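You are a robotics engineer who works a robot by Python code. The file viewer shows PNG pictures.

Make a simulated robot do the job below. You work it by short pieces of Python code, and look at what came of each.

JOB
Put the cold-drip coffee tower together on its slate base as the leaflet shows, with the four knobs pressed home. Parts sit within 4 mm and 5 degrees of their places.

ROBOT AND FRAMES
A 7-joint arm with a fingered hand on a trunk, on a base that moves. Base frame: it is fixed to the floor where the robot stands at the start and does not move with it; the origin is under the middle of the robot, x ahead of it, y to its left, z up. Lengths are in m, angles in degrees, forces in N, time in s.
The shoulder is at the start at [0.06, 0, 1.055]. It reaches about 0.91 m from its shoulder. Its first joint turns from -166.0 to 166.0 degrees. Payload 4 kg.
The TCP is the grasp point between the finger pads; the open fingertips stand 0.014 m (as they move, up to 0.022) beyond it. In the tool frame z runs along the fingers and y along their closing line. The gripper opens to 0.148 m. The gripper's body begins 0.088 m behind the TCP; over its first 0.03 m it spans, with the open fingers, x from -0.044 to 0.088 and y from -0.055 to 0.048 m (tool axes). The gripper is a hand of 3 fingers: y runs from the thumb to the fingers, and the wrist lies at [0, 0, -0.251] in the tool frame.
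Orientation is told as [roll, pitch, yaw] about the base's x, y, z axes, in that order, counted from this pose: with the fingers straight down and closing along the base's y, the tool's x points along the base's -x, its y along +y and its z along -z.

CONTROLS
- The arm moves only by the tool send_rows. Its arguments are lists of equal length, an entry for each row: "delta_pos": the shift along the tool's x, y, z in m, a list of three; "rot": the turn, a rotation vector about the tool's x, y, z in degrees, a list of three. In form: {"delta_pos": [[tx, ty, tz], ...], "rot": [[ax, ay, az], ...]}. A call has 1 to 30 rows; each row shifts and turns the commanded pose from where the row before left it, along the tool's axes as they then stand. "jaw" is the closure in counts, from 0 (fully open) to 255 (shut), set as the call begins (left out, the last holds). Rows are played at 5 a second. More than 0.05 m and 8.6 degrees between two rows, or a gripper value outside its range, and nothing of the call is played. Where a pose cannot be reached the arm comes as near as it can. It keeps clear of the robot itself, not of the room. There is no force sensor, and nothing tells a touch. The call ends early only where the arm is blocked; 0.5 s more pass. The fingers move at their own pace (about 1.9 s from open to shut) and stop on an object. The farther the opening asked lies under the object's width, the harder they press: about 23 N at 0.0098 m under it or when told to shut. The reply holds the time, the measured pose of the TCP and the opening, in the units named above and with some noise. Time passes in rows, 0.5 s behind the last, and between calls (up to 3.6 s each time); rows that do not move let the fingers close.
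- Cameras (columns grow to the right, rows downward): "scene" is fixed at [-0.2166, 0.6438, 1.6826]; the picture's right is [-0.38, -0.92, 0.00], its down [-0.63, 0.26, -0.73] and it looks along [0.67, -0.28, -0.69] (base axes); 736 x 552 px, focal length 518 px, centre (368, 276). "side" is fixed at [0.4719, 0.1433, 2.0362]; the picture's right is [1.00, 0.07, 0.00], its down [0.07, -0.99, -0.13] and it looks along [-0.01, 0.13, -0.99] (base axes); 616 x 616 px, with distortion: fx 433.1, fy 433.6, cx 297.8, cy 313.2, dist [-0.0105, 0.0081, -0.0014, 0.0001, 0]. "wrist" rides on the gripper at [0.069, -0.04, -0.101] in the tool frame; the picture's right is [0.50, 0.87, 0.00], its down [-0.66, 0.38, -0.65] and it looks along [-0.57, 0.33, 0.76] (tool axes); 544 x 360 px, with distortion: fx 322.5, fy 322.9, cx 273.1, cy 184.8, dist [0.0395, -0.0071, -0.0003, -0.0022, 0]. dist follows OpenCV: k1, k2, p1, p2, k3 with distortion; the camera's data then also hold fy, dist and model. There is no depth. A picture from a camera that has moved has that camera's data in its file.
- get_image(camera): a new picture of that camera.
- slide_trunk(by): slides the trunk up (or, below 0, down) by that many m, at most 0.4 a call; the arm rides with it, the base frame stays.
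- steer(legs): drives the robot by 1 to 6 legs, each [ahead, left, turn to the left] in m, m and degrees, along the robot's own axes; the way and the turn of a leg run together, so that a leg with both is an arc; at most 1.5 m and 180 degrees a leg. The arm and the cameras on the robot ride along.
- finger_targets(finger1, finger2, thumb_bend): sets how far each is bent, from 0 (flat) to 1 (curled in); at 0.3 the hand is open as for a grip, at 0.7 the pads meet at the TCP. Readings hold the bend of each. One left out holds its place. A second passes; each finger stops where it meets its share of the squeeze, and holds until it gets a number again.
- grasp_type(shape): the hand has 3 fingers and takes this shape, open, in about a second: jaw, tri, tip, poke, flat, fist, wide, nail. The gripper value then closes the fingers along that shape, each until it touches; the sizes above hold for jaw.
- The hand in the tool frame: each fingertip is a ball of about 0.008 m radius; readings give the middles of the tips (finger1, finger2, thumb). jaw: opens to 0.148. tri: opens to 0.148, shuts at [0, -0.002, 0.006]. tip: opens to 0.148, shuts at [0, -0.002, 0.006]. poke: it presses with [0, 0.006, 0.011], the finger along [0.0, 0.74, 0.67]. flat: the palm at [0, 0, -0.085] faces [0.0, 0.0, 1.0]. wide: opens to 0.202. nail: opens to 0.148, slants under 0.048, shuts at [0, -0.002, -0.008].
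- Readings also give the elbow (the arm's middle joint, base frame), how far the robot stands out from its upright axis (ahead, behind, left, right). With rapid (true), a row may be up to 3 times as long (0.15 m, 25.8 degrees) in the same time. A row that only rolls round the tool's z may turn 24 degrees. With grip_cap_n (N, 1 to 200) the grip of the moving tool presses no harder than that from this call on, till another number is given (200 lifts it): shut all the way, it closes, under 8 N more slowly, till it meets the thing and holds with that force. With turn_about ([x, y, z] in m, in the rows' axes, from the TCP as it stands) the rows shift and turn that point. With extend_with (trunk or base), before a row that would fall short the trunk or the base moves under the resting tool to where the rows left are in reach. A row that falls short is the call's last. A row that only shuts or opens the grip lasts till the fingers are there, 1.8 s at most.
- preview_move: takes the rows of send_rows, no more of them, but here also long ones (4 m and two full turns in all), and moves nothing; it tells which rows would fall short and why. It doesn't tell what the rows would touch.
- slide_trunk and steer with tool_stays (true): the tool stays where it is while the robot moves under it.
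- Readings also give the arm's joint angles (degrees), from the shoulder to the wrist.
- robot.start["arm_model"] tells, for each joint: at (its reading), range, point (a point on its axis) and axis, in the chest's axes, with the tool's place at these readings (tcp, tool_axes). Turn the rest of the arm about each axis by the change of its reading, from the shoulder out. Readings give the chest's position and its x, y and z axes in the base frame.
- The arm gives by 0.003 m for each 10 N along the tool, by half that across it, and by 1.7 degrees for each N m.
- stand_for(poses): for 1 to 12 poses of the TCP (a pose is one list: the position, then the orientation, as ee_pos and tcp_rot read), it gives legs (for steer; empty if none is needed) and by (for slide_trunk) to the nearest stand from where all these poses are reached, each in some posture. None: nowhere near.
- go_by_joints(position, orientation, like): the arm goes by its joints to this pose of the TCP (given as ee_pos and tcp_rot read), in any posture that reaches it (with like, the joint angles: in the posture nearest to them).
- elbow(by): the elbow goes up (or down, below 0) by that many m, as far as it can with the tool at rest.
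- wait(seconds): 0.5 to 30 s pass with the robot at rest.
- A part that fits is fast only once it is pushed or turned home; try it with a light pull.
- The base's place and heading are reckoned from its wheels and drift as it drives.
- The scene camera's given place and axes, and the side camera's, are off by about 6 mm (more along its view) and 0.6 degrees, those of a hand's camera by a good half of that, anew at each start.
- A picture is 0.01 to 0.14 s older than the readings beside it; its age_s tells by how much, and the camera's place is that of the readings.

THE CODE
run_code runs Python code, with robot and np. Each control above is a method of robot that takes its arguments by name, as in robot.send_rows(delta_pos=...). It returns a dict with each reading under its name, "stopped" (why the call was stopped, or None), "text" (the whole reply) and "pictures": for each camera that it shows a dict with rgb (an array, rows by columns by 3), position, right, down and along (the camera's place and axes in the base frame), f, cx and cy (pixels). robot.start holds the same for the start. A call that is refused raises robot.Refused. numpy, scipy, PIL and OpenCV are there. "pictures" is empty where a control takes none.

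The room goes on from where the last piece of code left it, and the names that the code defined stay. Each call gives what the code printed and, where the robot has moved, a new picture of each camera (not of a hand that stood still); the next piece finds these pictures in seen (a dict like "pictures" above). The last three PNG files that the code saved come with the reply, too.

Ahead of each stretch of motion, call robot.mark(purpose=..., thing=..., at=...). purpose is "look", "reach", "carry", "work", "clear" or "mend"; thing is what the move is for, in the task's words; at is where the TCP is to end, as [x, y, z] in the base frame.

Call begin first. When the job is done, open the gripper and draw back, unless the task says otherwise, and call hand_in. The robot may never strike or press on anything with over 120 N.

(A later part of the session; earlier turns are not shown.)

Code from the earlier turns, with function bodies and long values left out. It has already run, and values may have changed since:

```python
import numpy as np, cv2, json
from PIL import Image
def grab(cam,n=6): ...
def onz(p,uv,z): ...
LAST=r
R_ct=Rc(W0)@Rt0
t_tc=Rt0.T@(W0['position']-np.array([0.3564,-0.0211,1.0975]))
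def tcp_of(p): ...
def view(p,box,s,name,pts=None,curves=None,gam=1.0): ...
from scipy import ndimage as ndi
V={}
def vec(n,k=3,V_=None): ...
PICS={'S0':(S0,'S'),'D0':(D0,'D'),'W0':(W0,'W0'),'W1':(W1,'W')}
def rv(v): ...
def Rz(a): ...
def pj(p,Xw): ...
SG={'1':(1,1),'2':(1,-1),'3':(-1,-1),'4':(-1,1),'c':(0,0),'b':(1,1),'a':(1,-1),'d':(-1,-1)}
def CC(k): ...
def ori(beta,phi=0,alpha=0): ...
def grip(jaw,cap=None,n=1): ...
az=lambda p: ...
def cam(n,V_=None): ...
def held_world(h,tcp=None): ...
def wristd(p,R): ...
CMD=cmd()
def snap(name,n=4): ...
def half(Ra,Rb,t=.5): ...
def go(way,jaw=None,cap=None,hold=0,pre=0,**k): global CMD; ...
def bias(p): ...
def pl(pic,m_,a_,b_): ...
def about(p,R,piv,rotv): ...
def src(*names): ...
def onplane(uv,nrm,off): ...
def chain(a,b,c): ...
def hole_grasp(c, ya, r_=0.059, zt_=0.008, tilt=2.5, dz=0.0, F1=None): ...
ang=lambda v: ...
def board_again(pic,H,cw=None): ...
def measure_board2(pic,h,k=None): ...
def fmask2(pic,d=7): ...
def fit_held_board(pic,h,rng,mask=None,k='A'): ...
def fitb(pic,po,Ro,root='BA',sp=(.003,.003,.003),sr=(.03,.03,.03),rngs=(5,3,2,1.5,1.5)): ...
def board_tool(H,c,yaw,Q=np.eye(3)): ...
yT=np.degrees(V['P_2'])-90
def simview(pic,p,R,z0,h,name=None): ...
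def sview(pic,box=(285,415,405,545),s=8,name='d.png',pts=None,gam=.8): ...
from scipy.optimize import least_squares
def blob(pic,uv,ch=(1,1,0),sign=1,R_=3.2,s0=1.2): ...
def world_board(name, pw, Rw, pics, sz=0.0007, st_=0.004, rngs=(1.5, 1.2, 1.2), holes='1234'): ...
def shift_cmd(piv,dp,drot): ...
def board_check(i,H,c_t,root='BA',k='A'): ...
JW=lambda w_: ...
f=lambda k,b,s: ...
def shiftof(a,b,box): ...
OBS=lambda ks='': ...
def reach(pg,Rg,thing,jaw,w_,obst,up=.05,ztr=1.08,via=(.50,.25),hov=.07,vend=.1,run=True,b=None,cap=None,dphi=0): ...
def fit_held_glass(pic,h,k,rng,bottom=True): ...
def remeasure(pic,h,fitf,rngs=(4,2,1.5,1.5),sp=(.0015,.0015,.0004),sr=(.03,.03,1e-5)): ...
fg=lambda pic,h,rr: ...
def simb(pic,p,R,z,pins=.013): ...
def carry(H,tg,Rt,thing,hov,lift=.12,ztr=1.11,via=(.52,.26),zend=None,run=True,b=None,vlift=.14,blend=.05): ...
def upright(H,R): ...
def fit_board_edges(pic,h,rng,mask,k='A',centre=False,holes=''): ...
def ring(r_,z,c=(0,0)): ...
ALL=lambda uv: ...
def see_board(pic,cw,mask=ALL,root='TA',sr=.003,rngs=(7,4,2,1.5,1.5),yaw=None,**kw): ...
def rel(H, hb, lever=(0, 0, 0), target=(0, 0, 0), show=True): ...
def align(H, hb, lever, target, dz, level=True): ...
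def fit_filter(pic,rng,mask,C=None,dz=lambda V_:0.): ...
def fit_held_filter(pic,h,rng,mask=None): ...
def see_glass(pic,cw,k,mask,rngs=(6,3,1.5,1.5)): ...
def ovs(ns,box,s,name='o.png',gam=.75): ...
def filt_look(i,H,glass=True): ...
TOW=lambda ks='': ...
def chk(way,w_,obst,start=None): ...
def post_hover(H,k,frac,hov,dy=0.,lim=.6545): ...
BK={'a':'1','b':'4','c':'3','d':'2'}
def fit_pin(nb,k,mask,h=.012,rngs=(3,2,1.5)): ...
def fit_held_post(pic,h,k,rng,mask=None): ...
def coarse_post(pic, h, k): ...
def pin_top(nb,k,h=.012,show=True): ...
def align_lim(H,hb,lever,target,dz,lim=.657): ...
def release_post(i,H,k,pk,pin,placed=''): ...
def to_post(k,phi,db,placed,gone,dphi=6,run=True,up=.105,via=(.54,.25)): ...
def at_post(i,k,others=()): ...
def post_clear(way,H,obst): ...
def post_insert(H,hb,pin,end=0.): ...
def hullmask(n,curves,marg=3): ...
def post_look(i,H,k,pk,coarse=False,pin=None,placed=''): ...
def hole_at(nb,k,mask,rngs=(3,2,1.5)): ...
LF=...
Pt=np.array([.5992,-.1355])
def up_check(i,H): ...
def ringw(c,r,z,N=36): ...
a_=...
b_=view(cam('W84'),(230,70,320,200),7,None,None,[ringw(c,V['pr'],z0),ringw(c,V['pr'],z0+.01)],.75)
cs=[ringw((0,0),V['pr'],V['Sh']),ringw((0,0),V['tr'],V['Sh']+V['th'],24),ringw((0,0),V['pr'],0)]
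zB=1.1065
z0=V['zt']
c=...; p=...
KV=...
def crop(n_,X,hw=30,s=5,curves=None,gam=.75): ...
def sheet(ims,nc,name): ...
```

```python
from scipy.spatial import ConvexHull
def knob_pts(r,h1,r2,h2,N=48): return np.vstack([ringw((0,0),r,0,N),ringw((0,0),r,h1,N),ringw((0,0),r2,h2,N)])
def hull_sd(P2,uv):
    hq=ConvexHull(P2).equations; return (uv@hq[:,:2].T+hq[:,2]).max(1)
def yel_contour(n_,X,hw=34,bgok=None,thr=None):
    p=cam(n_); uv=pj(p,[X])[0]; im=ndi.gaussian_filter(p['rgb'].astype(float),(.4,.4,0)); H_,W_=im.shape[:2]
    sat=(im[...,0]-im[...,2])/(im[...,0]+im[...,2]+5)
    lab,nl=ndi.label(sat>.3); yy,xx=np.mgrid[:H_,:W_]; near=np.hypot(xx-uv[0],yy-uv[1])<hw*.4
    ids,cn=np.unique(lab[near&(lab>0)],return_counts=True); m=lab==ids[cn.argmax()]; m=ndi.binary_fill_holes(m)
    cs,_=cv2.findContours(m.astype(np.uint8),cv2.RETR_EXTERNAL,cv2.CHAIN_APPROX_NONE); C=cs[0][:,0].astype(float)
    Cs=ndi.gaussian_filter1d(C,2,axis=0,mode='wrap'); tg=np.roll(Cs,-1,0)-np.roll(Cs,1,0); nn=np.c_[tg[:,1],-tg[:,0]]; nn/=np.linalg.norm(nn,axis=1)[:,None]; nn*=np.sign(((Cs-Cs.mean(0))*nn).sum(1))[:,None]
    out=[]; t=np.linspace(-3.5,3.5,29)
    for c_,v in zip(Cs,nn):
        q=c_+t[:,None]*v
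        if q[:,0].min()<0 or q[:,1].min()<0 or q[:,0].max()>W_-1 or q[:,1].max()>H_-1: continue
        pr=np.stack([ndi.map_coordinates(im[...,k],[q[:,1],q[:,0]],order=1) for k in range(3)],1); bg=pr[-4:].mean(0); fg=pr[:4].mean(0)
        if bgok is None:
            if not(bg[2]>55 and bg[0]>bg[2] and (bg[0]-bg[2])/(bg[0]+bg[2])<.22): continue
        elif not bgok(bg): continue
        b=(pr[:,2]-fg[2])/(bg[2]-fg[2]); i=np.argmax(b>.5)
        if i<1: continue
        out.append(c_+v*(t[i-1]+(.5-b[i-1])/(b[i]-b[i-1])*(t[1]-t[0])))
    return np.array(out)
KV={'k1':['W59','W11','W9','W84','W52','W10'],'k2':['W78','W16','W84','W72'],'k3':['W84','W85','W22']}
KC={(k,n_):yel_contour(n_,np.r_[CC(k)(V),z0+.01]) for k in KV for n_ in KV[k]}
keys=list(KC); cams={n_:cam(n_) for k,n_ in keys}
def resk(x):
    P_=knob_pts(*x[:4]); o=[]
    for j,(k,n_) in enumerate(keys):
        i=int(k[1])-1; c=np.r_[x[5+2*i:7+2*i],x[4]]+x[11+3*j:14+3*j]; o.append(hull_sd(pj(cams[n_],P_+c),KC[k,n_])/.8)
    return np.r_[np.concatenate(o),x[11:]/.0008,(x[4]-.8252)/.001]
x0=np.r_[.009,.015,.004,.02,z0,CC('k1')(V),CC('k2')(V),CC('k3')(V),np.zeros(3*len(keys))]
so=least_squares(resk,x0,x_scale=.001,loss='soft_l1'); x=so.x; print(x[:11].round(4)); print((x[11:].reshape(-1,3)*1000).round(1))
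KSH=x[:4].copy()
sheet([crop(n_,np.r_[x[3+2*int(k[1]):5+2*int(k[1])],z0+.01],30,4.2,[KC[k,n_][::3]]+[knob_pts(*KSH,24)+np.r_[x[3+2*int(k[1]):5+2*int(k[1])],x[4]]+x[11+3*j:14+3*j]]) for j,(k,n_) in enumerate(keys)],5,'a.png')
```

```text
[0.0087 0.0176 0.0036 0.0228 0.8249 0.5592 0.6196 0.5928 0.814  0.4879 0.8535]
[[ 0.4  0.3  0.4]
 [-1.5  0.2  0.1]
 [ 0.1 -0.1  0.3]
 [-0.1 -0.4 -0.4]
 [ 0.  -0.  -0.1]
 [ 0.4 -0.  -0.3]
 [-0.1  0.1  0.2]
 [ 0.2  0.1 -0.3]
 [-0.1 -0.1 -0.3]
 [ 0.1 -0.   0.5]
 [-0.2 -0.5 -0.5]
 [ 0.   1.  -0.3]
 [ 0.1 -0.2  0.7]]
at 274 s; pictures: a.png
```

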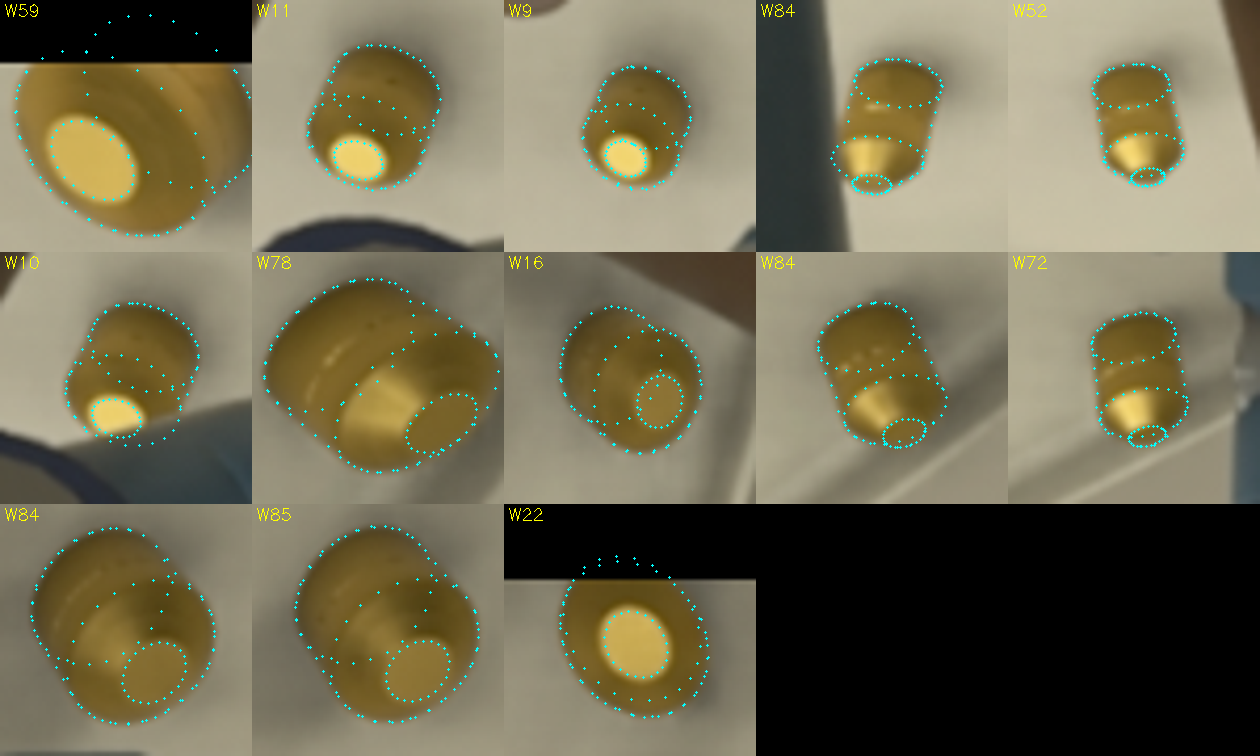

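```python
KN={'k1':x[5:7].copy(),'k2':x[7:9].copy(),'k3':x[9:11].copy()}; zk=.8249
def ycent(n_,X,R_=7):
    p=cam(n_); uv=pj(p,[X])[0]; im=p['rgb'].astype(float)
    for it in range(3):
        yy,xx=np.mgrid[int(uv[1])-12:int(uv[1])+13,int(uv[0])-12:int(uv[0])+13]; m=np.hypot(xx-uv[0],yy-uv[1])<R_; ring_=(~m)&(np.hypot(xx-uv[0],yy-uv[1])<R_+2)
        sat=(im[yy,xx,0]-im[yy,xx,2])/(im[yy,xx,0]+im[yy,xx,2]); b=np.median(sat[ring_]); w=np.clip((sat-b-.03)/.3,0,1)*m; uv=np.array([(xx*w).sum(),(yy*w).sum()])/w.sum()
    return uv
for n_,R_ in (('D100',6),('S100',10)):
    for k in ('k1','k2','k3','k4'):
        c=KN.get(k,np.array([.210,.758])); uv=ycent(n_,np.r_[c,zk+.0105],R_); q=onz(cam(n_),uv,zk+.0105); print(n_,k,uv.round(1),q[:2].round(4),((q[:2]-c)*1000).round(1))
ims=[view(cam(n_),(0,0,544,360),1.4,None,{k:np.r_[KN[k],zk] for k in KN if n_!='W0'},gam=.75) for n_ in ('W16','W78','W22','W72')]
sheet(ims,2,'a.png')
view(cam('D100'),(195,90,390,260),7,'b.png',gam=.8)
view(cam('S100'),(60,300,300,550),5,'c.png',gam=.8)
```

```text
D100 k1 [341.6 206.1] [0.5593 0.6198] [0.1 0.3]
D100 k2 [356.5 144.1] [0.5926 0.8146] [-0.3  0.6]
D100 k3 [322.2 129.5] [0.4876 0.8541] [-0.3  0.6]
D100 k4 [225.  153.5] [0.2044 0.7583] [-5.6  0.3]
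S100 k1 [237.7 330.5] [0.5574 0.6196] [-1.9  0. ]
S100 k2 [142.7 345.8] [0.5913 0.8144] [-1.5  0.3]
S100 k3 [126.7 390.6] [0.4866 0.8534] [-1.4 -0.1]
S100 k4 [200.1 506.5] [0.2042 0.758 ] [-5.8 -0. ]
b.png origin 195 90 scale 7
c.png origin 60 300 scale 5
at 274 s; pictures: a.png, b.png, c.png
```

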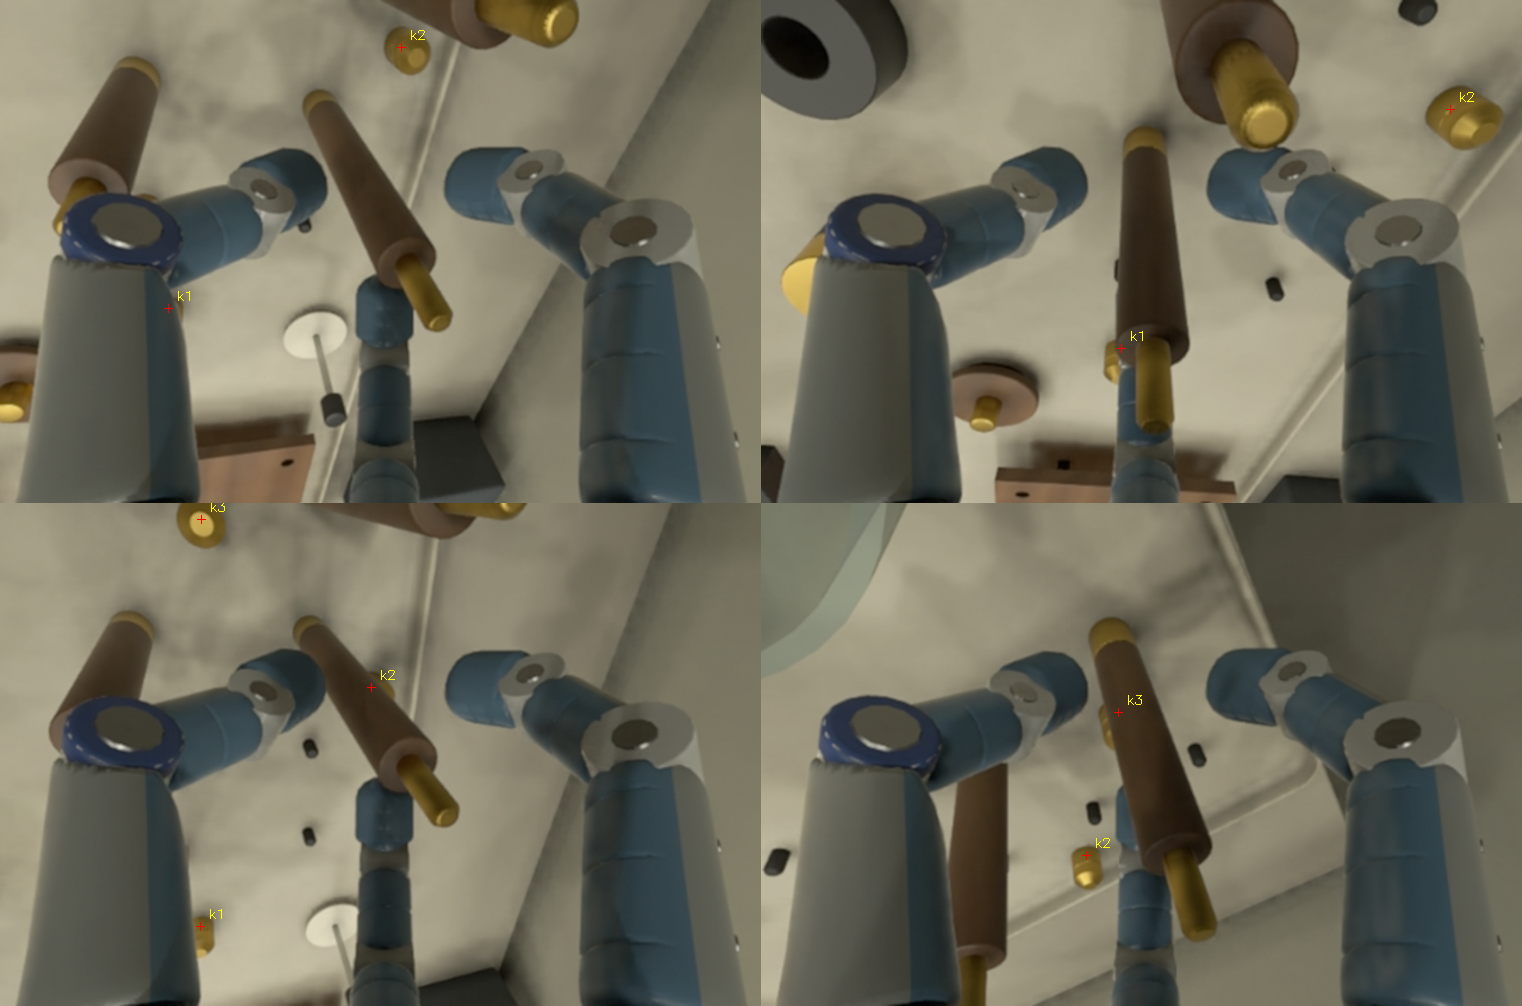

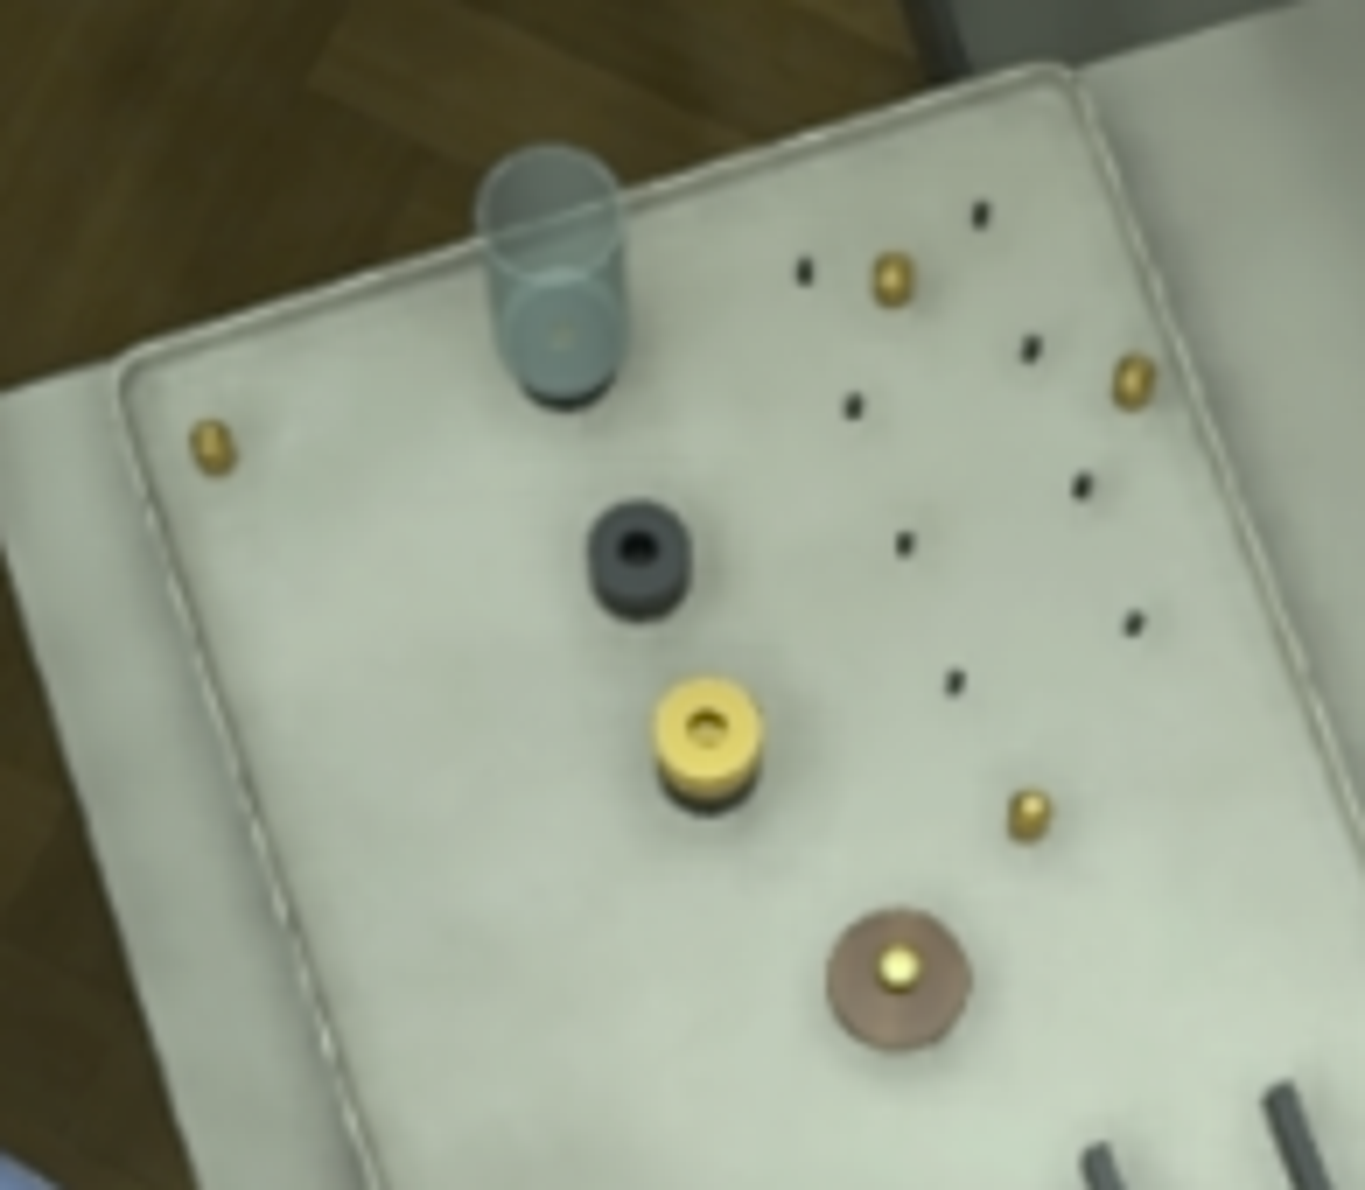

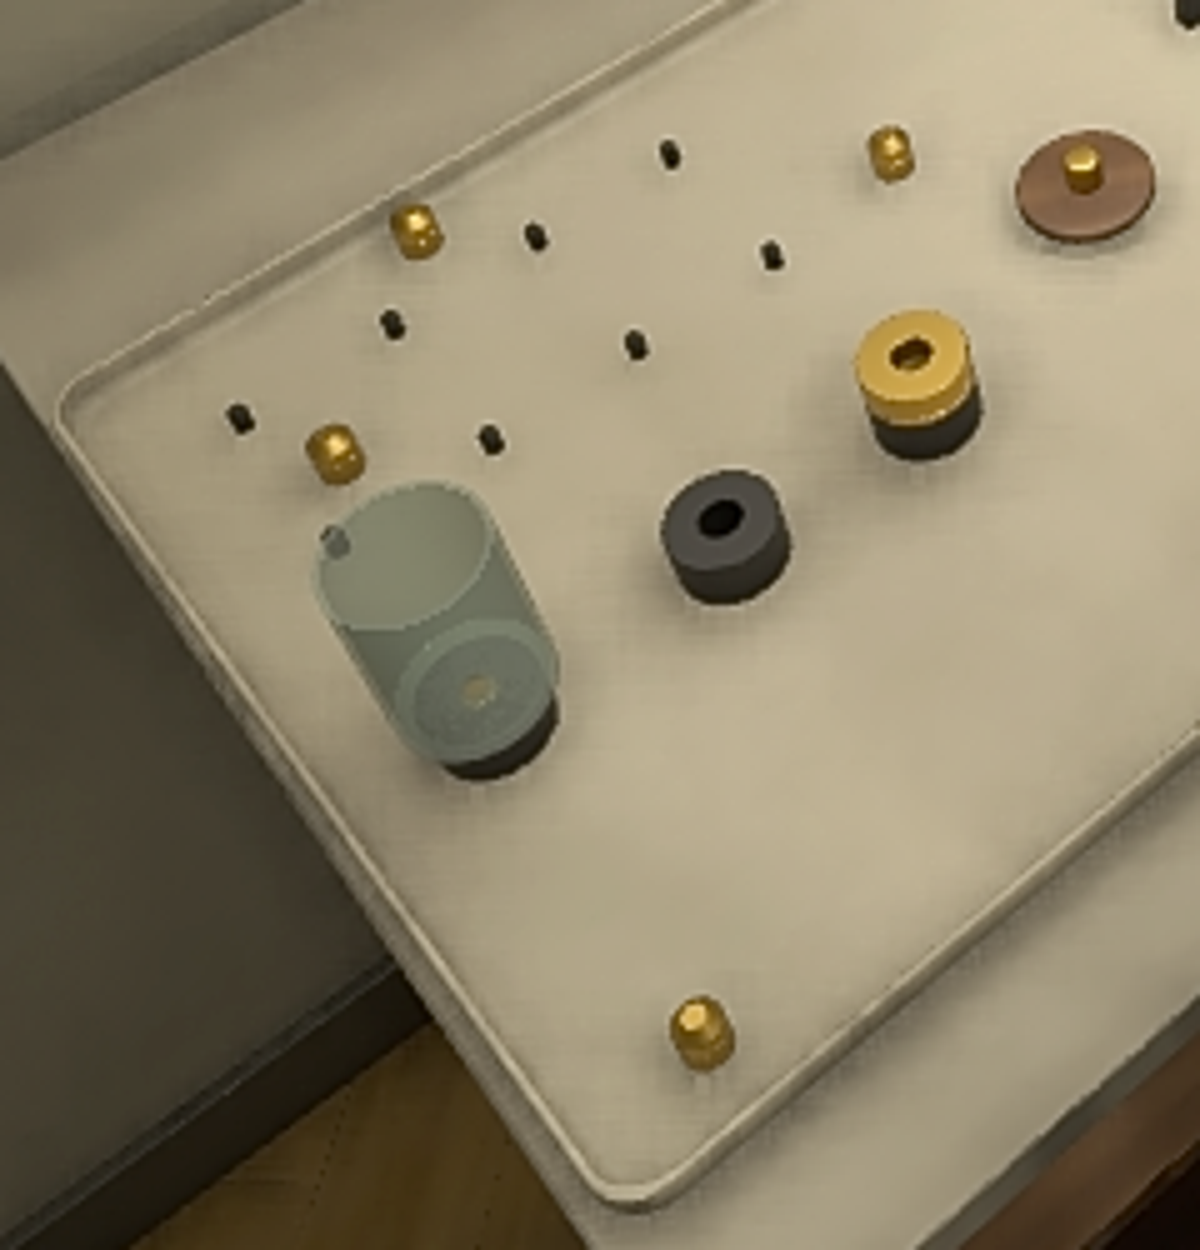

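```python
KN['k4']=np.array([.2050,.7579])
aT=V['A_2']; es=np.array([np.cos(aT),np.sin(aT)]); et=np.array([-np.sin(aT),np.cos(aT)])
fD=lambda q:np.array(q)/7-.5+[195,90]; fS=lambda q:np.array(q)/5-.5+[60,300]
for nm,d_,s_,e_ in (('far',[(1088,95),(1298,660),(1352,815)],[(120,355),(380,203),(720,3)],es),('near',[(130,450),(283,915),(360,1150)],[(700,1165),(900,990),(1190,745)],es),('left',[(200,325),(450,245),(900,105)],[(100,487),(350,845),(560,1140)],et)):
    for z in (.83,.835,.84,.845):
        print(nm,z,(onz(cam('D100'),fD(d_),z)[:,:2]@e_).round(4),(onz(cam('S100'),fS(s_),z)[:,:2]@e_).round(4))
for k in KN: print(k,(KN[k]@es).round(4),(KN[k]@et).round(4), az(np.r_[KN[k],0]))
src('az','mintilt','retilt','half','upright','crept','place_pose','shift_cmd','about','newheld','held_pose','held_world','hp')
```

```text
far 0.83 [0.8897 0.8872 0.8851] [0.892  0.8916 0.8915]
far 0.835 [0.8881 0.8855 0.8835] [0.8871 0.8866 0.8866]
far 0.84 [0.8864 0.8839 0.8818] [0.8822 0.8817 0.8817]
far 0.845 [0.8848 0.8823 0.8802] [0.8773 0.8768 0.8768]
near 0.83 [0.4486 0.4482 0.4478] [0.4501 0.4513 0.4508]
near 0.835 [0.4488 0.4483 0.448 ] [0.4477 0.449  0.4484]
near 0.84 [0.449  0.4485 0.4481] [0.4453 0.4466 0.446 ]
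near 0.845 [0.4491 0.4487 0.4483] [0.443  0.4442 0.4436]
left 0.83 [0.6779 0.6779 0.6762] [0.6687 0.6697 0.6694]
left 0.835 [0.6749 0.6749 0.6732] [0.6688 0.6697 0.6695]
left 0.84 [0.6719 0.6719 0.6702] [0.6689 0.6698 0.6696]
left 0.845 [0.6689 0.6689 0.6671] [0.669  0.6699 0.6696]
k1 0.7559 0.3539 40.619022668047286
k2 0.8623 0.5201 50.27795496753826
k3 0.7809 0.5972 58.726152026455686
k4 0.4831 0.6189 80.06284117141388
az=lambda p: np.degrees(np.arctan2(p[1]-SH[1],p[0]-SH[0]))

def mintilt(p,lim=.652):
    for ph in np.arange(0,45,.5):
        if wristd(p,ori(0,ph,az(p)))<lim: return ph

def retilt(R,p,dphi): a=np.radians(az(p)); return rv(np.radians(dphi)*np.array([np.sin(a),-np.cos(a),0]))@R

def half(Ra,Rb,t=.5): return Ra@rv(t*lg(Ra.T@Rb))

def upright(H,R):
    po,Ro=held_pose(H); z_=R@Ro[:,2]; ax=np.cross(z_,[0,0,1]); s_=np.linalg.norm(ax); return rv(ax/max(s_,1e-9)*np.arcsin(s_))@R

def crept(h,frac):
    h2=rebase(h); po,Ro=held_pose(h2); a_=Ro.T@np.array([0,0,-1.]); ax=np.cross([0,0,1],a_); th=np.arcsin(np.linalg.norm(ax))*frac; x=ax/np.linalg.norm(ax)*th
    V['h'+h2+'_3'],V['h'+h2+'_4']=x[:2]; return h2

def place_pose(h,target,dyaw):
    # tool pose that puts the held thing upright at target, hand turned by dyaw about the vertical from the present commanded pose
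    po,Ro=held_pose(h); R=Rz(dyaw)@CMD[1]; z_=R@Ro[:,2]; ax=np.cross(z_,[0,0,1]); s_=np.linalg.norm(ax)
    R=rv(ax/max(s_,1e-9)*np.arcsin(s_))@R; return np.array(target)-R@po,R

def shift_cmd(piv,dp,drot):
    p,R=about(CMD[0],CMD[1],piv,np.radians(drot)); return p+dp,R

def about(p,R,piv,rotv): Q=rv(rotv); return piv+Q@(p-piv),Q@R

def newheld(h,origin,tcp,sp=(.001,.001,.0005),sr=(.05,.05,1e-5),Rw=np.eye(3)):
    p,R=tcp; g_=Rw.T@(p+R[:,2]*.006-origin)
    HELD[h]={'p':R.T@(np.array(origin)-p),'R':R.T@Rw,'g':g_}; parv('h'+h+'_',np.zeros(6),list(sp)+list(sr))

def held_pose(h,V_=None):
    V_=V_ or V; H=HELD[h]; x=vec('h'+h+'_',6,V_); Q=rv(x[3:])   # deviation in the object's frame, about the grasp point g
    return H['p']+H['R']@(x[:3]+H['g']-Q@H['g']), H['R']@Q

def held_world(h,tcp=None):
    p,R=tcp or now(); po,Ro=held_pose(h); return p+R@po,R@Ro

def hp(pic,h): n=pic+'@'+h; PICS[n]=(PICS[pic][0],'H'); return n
at 274 s; pictures: none, as the robot has not moved
```

```python
view(cam('D100'),(352,320,510,520),7,'a.png',gam=.9)
view(cam('S100'),(352,90,500,270),7,'b.png',gam=.9)
print(LF.keys() if isinstance(LF,dict) else LF)
print(LAST['text'][:1500])
```

```text
a.png origin 352 320 scale 7
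b.png origin 352 90 scale 7
dict_keys(['leaf0', 'leaf1', 'leaf2', 'leaf3', 'leaf4', 'leaf5', 'leaf6', 'leaf7'])
time_s: 274.1
ee_pos: [0.5386, -0.1263, 1.1378]
tcp_rot: [2.0, 2.2, -159.6]
width: 0.0985
shape: wide
bend: [0.43, 0.44, 0.43]
fingertips: [[0.05, 0.0291, 0.0066], [-0.0484, 0.0284, 0.0059], [0.0006, -0.0568, 0.0059]]
joint angles: [45.4, 37.7, -31.4, 65.6, 20.4, 78.9, 17.3]
elbow: [0.3149, 0.1264, 1.4034]
joints allow a turn about the tool's z of: [170.0, -210.0]
trunk travel left (down, up): [-0.589, 0.001]
robot x, y, heading: [0.0613, 0.2154, 21.8]
stands out: [0.41, 0.329, 0.343, 0.545]
chest position: [0.0578, 0.2139, 1.1544]
chest axes: [[0.9273, 0.3743, 0.0], [-0.3743, 0.9273, 0.0001], [0.0001, -0.0001, 1.0]]
at 274 s; pictures: a.png, b.png
```

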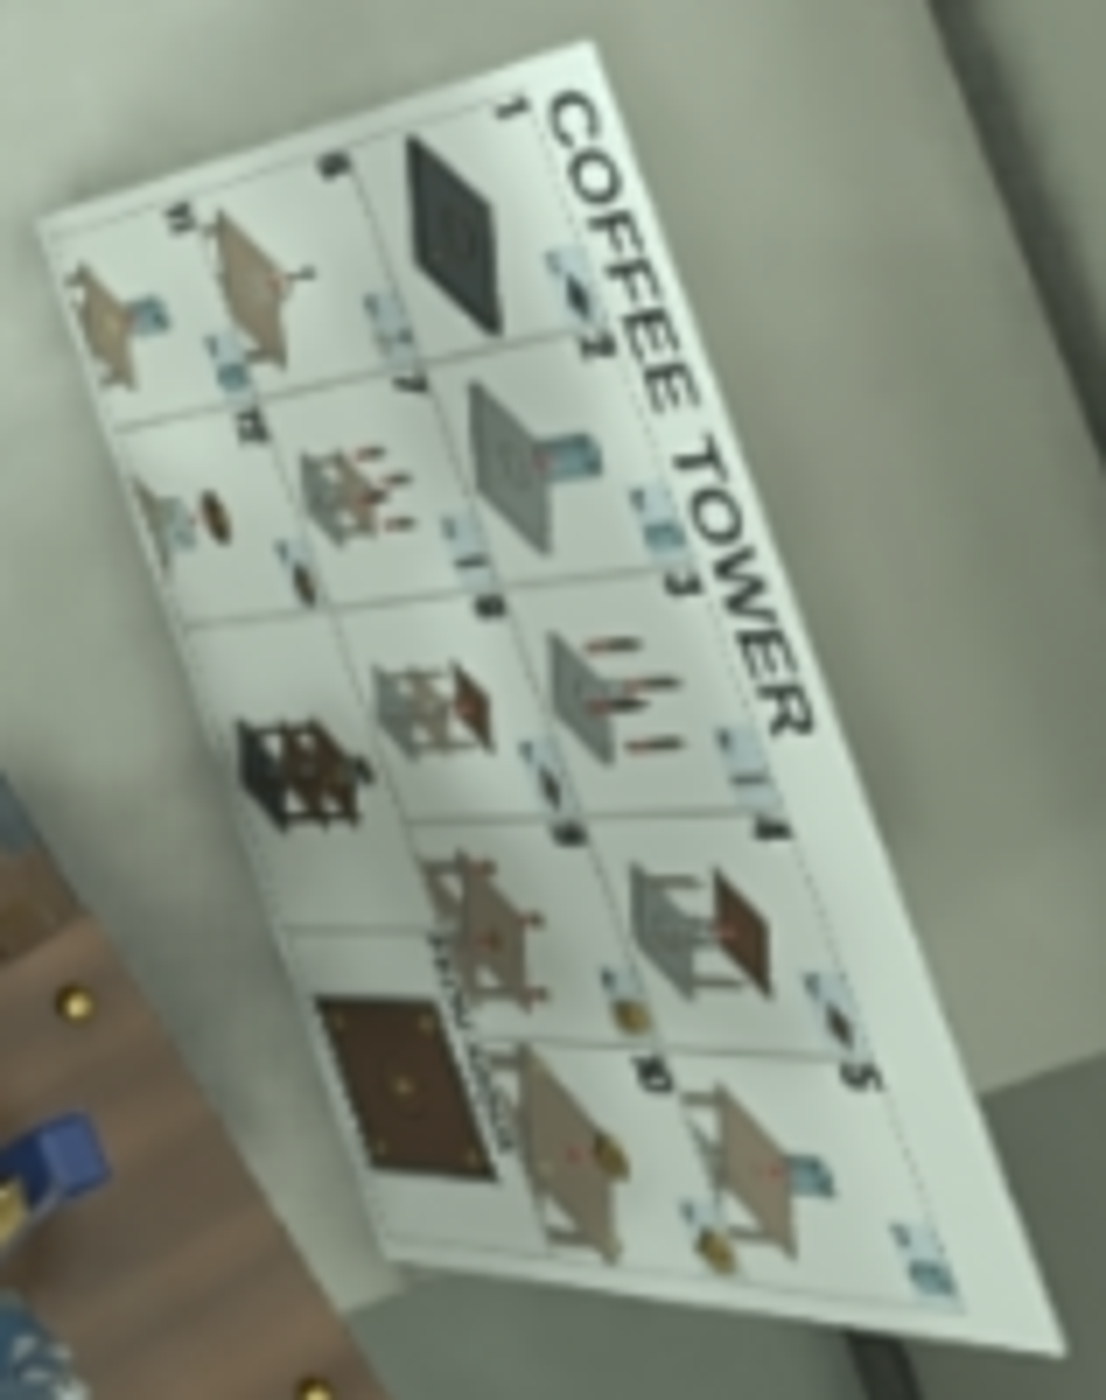

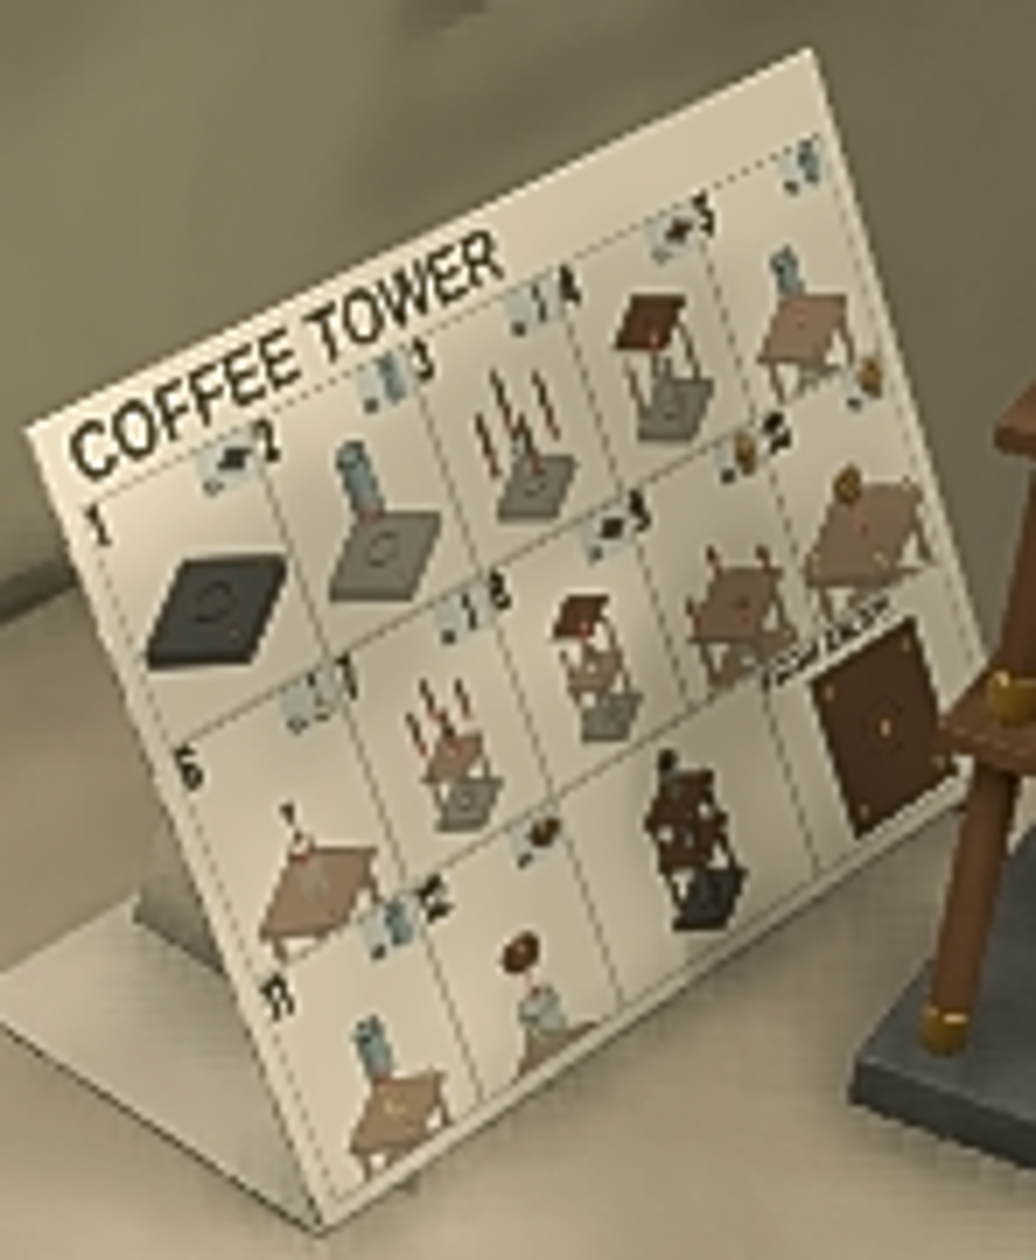

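```python
PINS={'tp'+k:(CC(k)(V),.004,.8385) for k in ('L1','L2','L3','L4','S1','S2','S3','S4')}
def TRAY(gone=()):
    o={'big':(CC('big_top')(V),.029,.936),'smh':(CC('sm_top')(V),.022,.852),'valve':(CC('valve')(V),.022,.867),'lid':(CC('lid')(V),.03,.838),'lidk':(CC('lid')(V),.008,.854),**{k:(KN[k],.0087,.848) for k in KN},**PINS}
    return {k:v for k,v in o.items() if k not in gone}
PINXY={k:(Pt+(Rz(yT)@np.r_[np.array(SG[BK[k]])*V['hs'],0])[:2]) for k in 'abcd'}; print(PINXY)
def TOW2(kn=''): return {'board':(Pt,.12,zB),**{'pin'+k:(PINXY[k],.009 if k in kn else .004,zB+(.023 if k in kn else .009)) for k in 'abcd'}}
pg=np.r_[KN['k1'],zk+.0125+.006]; Rg=ori(az(pg)+95,0,az(pg)); print(wristd(pg,Rg))
p0,R0=CMD; tgt=pg+bias(pg)*.8
way=[([.50,.03,1.165],half(R0,Rg,.2),.08,.2),([.50,.33,1.08],half(R0,Rg,.62),.2,.24),(tgt+[0,0,.08],Rg,.04,.24),(tgt,Rg,0,.1)]
cl=chk(way,.05,{**TRAY(['k1']),**TOW2(),**LF}); assert min(cl.values())>5
robot.mark(purpose='reach',thing='first knob',at=pg.round(4).tolist())
r=go(way,jaw=JW(.038),cap=10)
snap('W101'); view(cam('W101'),(0,0,544,360),2,'o.png',None,[knob_pts(*KSH,24)+np.r_[KN['k1'],zk]],.75); print(r['fingertips'])
```

```text
{'a': array([ 0.6913, -0.1513]), 'b': array([ 0.615 , -0.0434]), 'c': array([ 0.5071, -0.1197]), 'd': array([ 0.5834, -0.2276])}
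0.5898740517705533
max reach 0.5945 rows 23 [('pinc', 12.6), ('board', 16.1), ('lid', 28.6), ('tpS4', 36.7), ('tpL4', 41.7)]
t 279.0 tcp [0.5597 0.6195 0.8434] rpy [  0.02  -0.3  -74.44] read- [ 0.9  1.1 -0.2] w 0.037 bend [0.6, 0.6, 0.6] q [-18.6, 63.5, 0.1, 66.0, -0.4, 50.6, 25.4] trunk 0.001  
  rows 23 err mm [-0.89 -1.25 -0.82] deg [-0.29 -0.1  -0.06]
o.png origin 0 0 scale 2
[[0.0232, 0.0131, 0.0059], [-0.023, 0.0136, 0.0049], [-0.0001, -0.0266, 0.0059]]
at 279 s; pictures: scene, wrist, side, o.png
```

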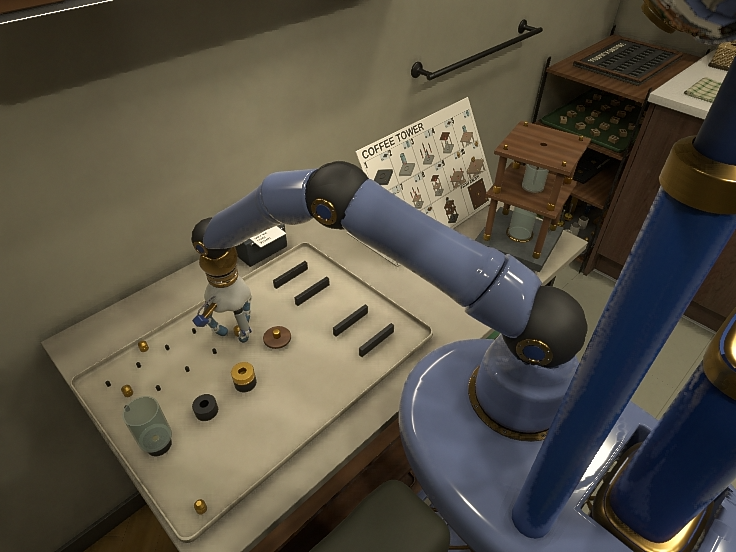

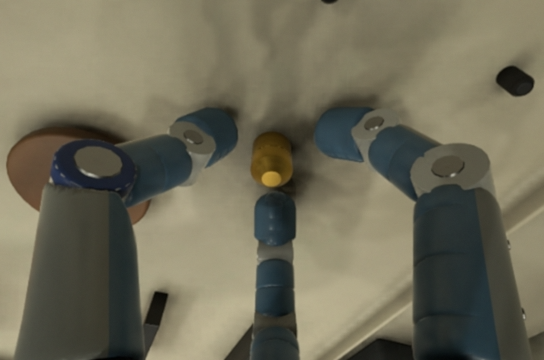

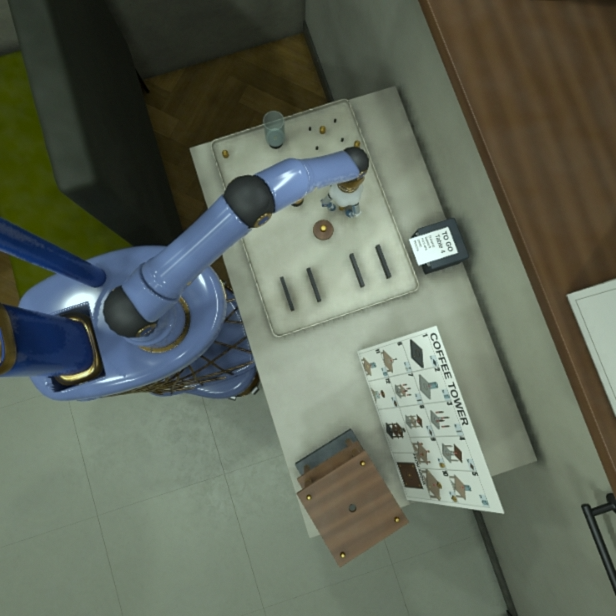

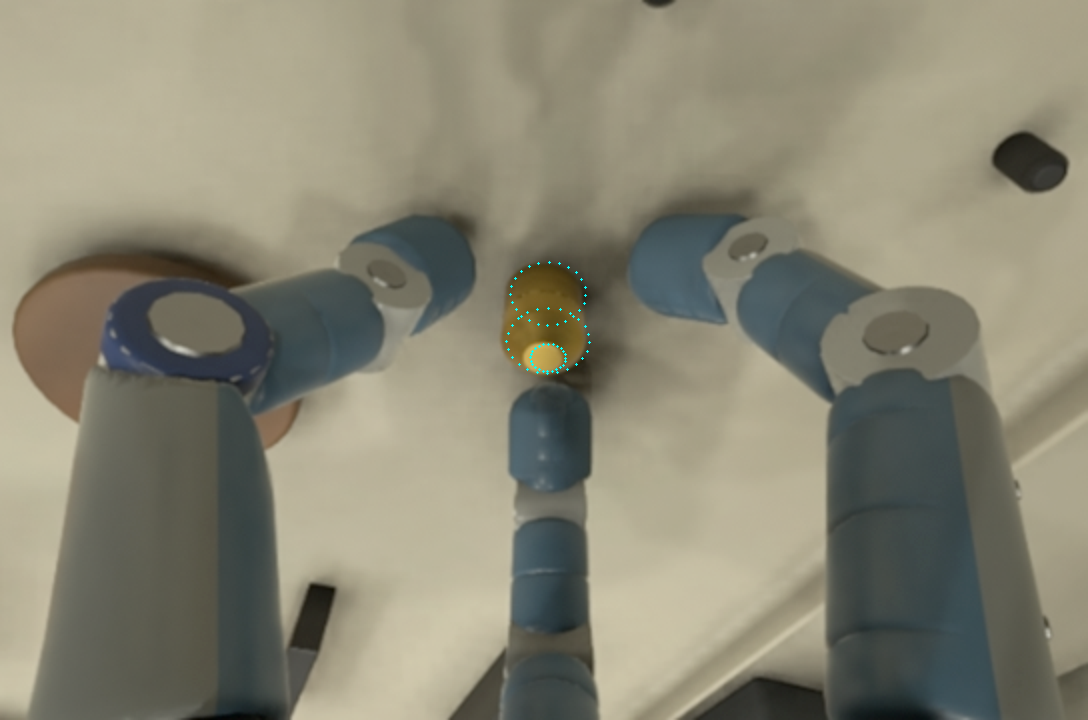

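```python
PICS['D101']=(grab('side',24),'D'); PICS['S101']=(grab('scene',24),'S')
def camT(pic):
    p=PICS[pic][0]; x=vec('cW',6); q={k:p[k] for k in p if k not in('position','right','down','along','R')}; q['position']=t_tc+x[:3]@R_ct; q['R']=rv(x[3:])@R_ct; q['right'],q['down'],q['along']=q['R']; return q
def knob_edges(p,po,Ro,rng,tips=None,extra=None):
    P3=knob_pts(*KSH,72)@Ro.T+po; P2=pj(p,P3); hv=ConvexHull(P2).vertices; Q2=P2[np.r_[hv,hv[0]]]; Q3=P3[np.r_[hv,hv[0]]]; L=np.r_[0,np.cumsum(np.linalg.norm(np.diff(Q2,axis=0),axis=1))]; s=np.arange(0,L[-1],1.5)
    uv=np.c_[[np.interp(s,L,Q2[:,i]) for i in range(2)]].T; X=np.c_[[np.interp(s,L,Q3[:,i]) for i in range(3)]].T; tg=np.roll(uv,-1,0)-np.roll(uv,1,0); nn=np.c_[tg[:,1],-tg[:,0]]; nn/=np.linalg.norm(nn,axis=1)[:,None]; nn*=np.sign(((uv-uv.mean(0))*nn).sum(1))[:,None]
    im=ndi.gaussian_filter(p['rgb'].astype(float),(.4,.4,0)); t=np.arange(-rng-2.5,rng+2.51,.25); out=[]
    for c_,v,x_ in zip(uv,nn,X):
        d=x_-p['position']; Ld=np.linalg.norm(d); d/=Ld; hid=False
        for T in (tips if tips is not None else []):
            o_=np.r_[T[:2]/np.linalg.norm(T[:2]),0]
            for T_,r_ in ((T,.0088),(T+o_*.004-[0,0,.005],.0092),(T+o_*.009-[0,0,.011],.0098)):
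                a=(T_-p['position'])@d
                if a<Ld+.003 and np.linalg.norm(T_-p['position']-a*d)<r_: hid=True
        if hid or (extra is not None and not extra(c_)): continue
        q=c_+t[:,None]*v; pr=np.stack([ndi.map_coordinates(im[...,k],[q[:,1],q[:,0]],order=1,mode='nearest') for k in range(3)],1)
        sat=(pr[:,0]-pr[:,2])/(pr[:,0]+pr[:,2]+5); g=sat[:-8]-sat[8:]; i=np.argmax(g[6:-6])+10
        if g[i-4]<.1: continue
        fg=pr[max(i-10,0):i-6].mean(0); bg=pr[i+7:i+11].mean(0)
        if (fg[0]-fg[2])/(fg[0]+fg[2])<.4 or (bg[0]-bg[2])/(bg[0]+bg[2])>.4: continue
        w=np.array([fg[2],0,-fg[0]]); b=(pr@w)/(bg@w); j=np.argmax(b[i-8:i+9]>.5)+i-8
        if j<=i-8: continue
        out.append(c_+v*(t[j-1]+(.5-b[j-1])/(b[j]-b[j-1])*.25))
    return np.array(out)
def fit_knob(pic,po,Ro,tips=None,sp=(.0007,.002),sr=.03,rngs=(5,3,1.5),centred=True,extra=None,hc=.0125):
    # pose of the knob's base centre in the tool frame
    p=camT(pic); P_=knob_pts(*KSH); g=np.array([0,0,hc]); x=np.zeros(5); gc=po+Ro@g
    pose=lambda x:(lambda R_:(gc+x[:3]-R_@g,R_))(Ro@rv(np.r_[x[3:],0]))
    for rr in rngs:
        E=knob_edges(p,*pose(x),rr,tips,extra)
        def res(x):
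            a,R_=pose(x); o=[hull_sd(pj(p,P_@R_.T+a),E)/.5,x[3:]/sr,[x[2]/sp[1]]]
            if centred:
                u=(np.array(tips)-a)@R_; rr_=np.hypot(u[:,0],u[:,1]); o.append((rr_-rr_.mean())/sp[0])
            else: o.append(x[:2]/.003)
            return np.concatenate(o)
        so=least_squares(res,x,x_scale=[.001]*3+[.02]*2,loss='soft_l1'); x=so.x
    sd=np.sqrt(np.diag(np.linalg.inv(so.jac.T@so.jac))); a,R_=pose(x)
    print('knob base in tool mm',(a*1000).round(2),'axis deg',np.degrees(np.arcsin(R_[:2,2])).round(1),'pts',len(E),'rms',np.sqrt(np.mean(so.fun[:len(E)]**2)).round(2)*.5,'sd',(sd[:3]*1000).round(2),np.degrees(sd[3:]).round(1))
    if tips is not None: u=(np.array(tips)-a)@R_; print('  tips radius, height on knob mm',(np.hypot(u[:,0],u[:,1])*1000).round(1),(u[:,2]*1000).round(1))
    global KE; KE=E; return a,R_
def kview(pic,a,R_,name='k.png',hw=45,s=8,more=()):
    p=camT(pic); uv=pj(p,[a+R_[:,2]*.008])[0]; return view(p,(uv[0]-hw,uv[1]-hw,uv[0]+hw,uv[1]+hw),s,name,None,[knob_pts(*KSH,20)@R_.T+a,*more],.75)
def tipsavg(n=8): return np.mean([robot.get_image(camera='side').get('fingertips',LAST['fingertips']) for i in range(n)],0)
pf,Rf=tcp_of(PICS['W101'][0]); a0,R0k=Rf.T@(np.r_[KN['k1'],zk]-pf),Rf.T
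a1,R1k=fit_knob('W101',a0,R0k,centred=False,sr=.005,sp=(0,.0007)); print('world',pf+Rf@a1)
print(robot.get_image(camera='side').keys())
r=grip(255,10); snap('W102'); tips=np.array(r['fingertips'])
aK,RK=fit_knob('W102',a1*[0,0,1],R1k,tips); kview('W102',aK,RK,more=[KE])
```

```text
knob base in tool mm [-1.41 -0.69 20.17] axis deg [-0.5 -0.2] pts 100 rms 0.805 sd [0.25 0.13 0.39] [0.4 0.3]
world [0.5594 0.6178 0.8232]
dict_keys(['stopped', 'text', 'taken', 'pictures'])
t 280.4 tcp [0.5596 0.6194 0.8436] rpy [  0.06  -0.28 -74.44] read- [ 0.9  1.2 -0.2] w 0.0122 bend [0.67, 0.66, 0.66] q [-18.6, 63.4, 0.1, 66.1, -0.4, 50.5, 25.4] trunk 0.001  
  tips [[0.0111, 0.0062, 0.0053], [-0.0132, 0.0082, 0.006], [0.0002, -0.0151, 0.006]]
knob base in tool mm [ 1.22 -2.51 15.98] axis deg [0.9 3.3] pts 49 rms 0.625 sd [0.93 0.52 1.11] [2.2 2.5]
  tips radius, height on knob mm [12.6 17.8 13.2] [11.3 10.4  9.2]
k.png origin 226 112 scale 8
at 280 s; pictures: scene, wrist, side, k.png
```

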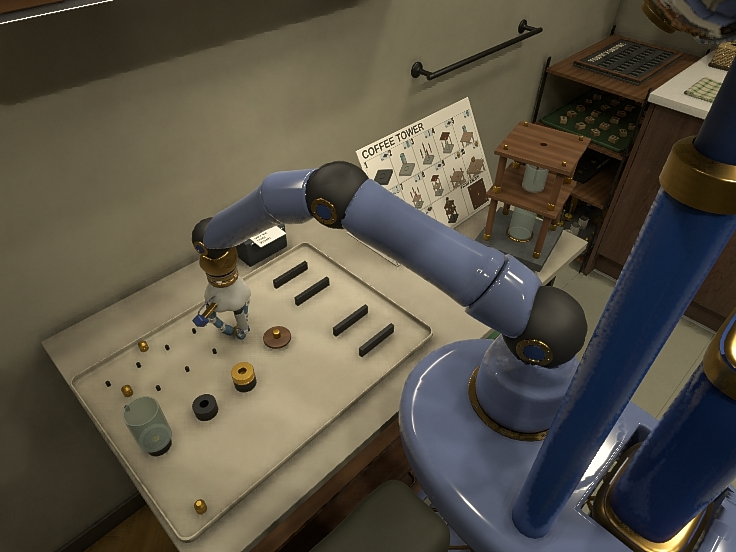

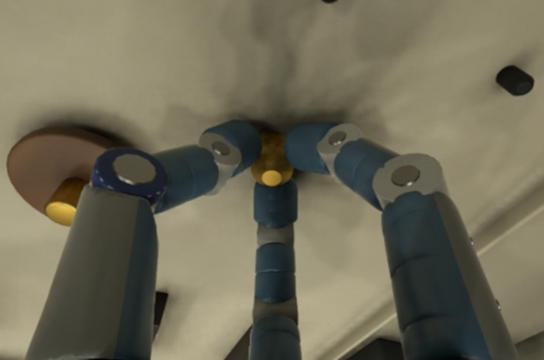

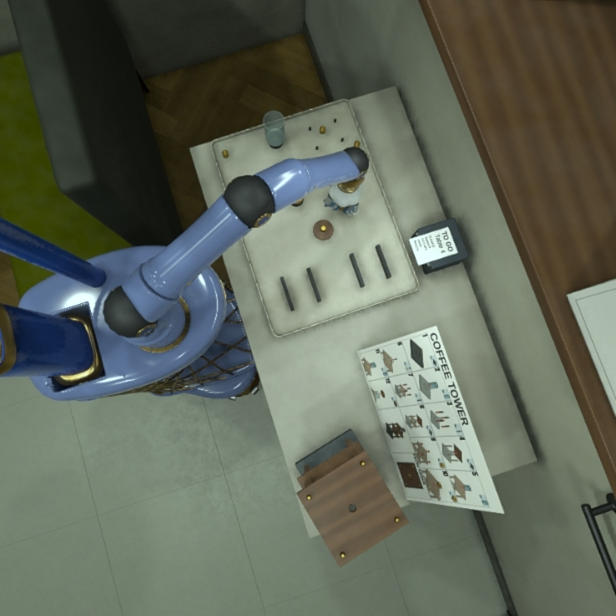

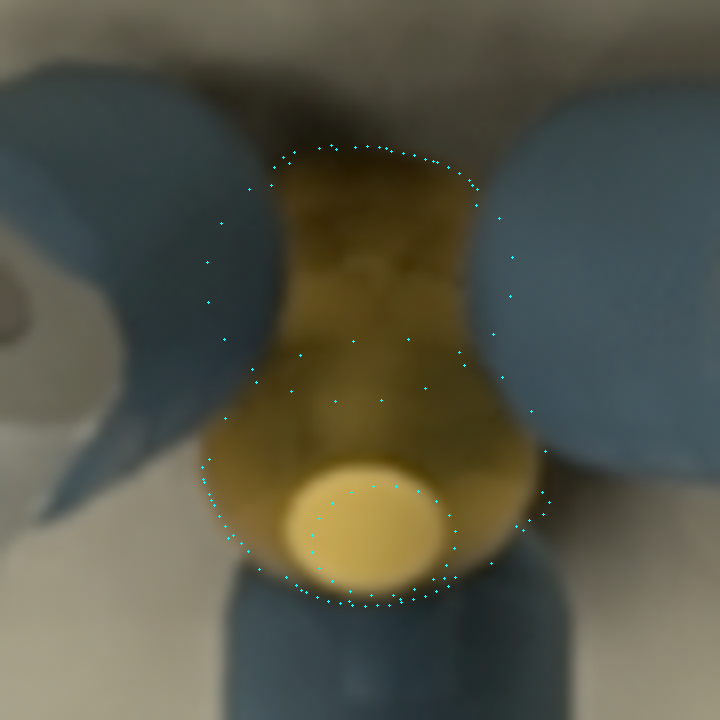

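```python
aK=np.array([-.0004,-.0003,.0187]); RK=R1k.copy()
def kcarry(pin,Rt,aK,thing,gap=.015,lift=.10,via=(.52,.30,1.13),gone=(),kn='',run=True,b=None):
    p0,R0=CMD; tg=np.r_[PINXY[pin],zB]; ph_=tg+[0,0,.009+gap]-Rt@aK; ph_=ph_+(bias(ph_)*(1 if wristd(ph_,Rt)>.6 else .6) if b is None else b); d=np.array(via)-ph_; d[2]=0; d/=np.linalg.norm(d)
    way=[(p0+[0,0,lift],R0,min(.06,lift*.7),.16),(via,half(R0,Rt,.45),.2,.24),(ph_+d*.06+[0,0,.028],half(R0,Rt,.96),.05,.22),(ph_+[0,0,.02],Rt,.02,.16),(ph_,Rt,0,.08)]
    cl=chk(way,.018,{**TRAY(gone),**TOW2(kn),**LF}); assert min(cl.values())>2
    if not run: return
    robot.mark(purpose='carry',thing=thing,at=(tg-Rt@aK).round(4).tolist()); return go(way)
pb=np.r_[PINXY['b'],zB]; Rt=ori(az(pb)+95,0,0)
r=kcarry('b',Rt,aK,'first knob',gone=['k1'])
snap('W103',6); tips=np.array(r['fingertips']); print(tips)
view(cam('W103'),(0,0,544,360),2,'o.png',None,None,.75); kview('W103',aK,RK)
```

```text
max reach 0.6305 rows 22 [('pinb', 22.7), ('board', 29.7), ('lid', 33.6), ('tpS4', 39.9), ('tpL4', 44.6)]
t 285.1 tcp [ 0.6155 -0.0447  1.1503] rpy [   0.12    0.03 -144.39] read- [ 2.5 -0.5  0.2] w 0.0133 bend [0.68, 0.66, 0.66] q [40.0, 43.8, -25.1, 50.5, 17.0, 88.6, 17.3] trunk 0.001  
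  rows 22 err mm [-1.9  -0.24  0.15] deg [-0.08 -0.09 -0.12]
[[ 0.0111  0.0062  0.0053]
 [-0.0125  0.0071  0.0061]
 [ 0.0001 -0.0156  0.0056]]
o.png origin 0 0 scale 2
k.png origin 227 112 scale 8
at 285 s; pictures: scene, wrist, side, o.png, k.png
```

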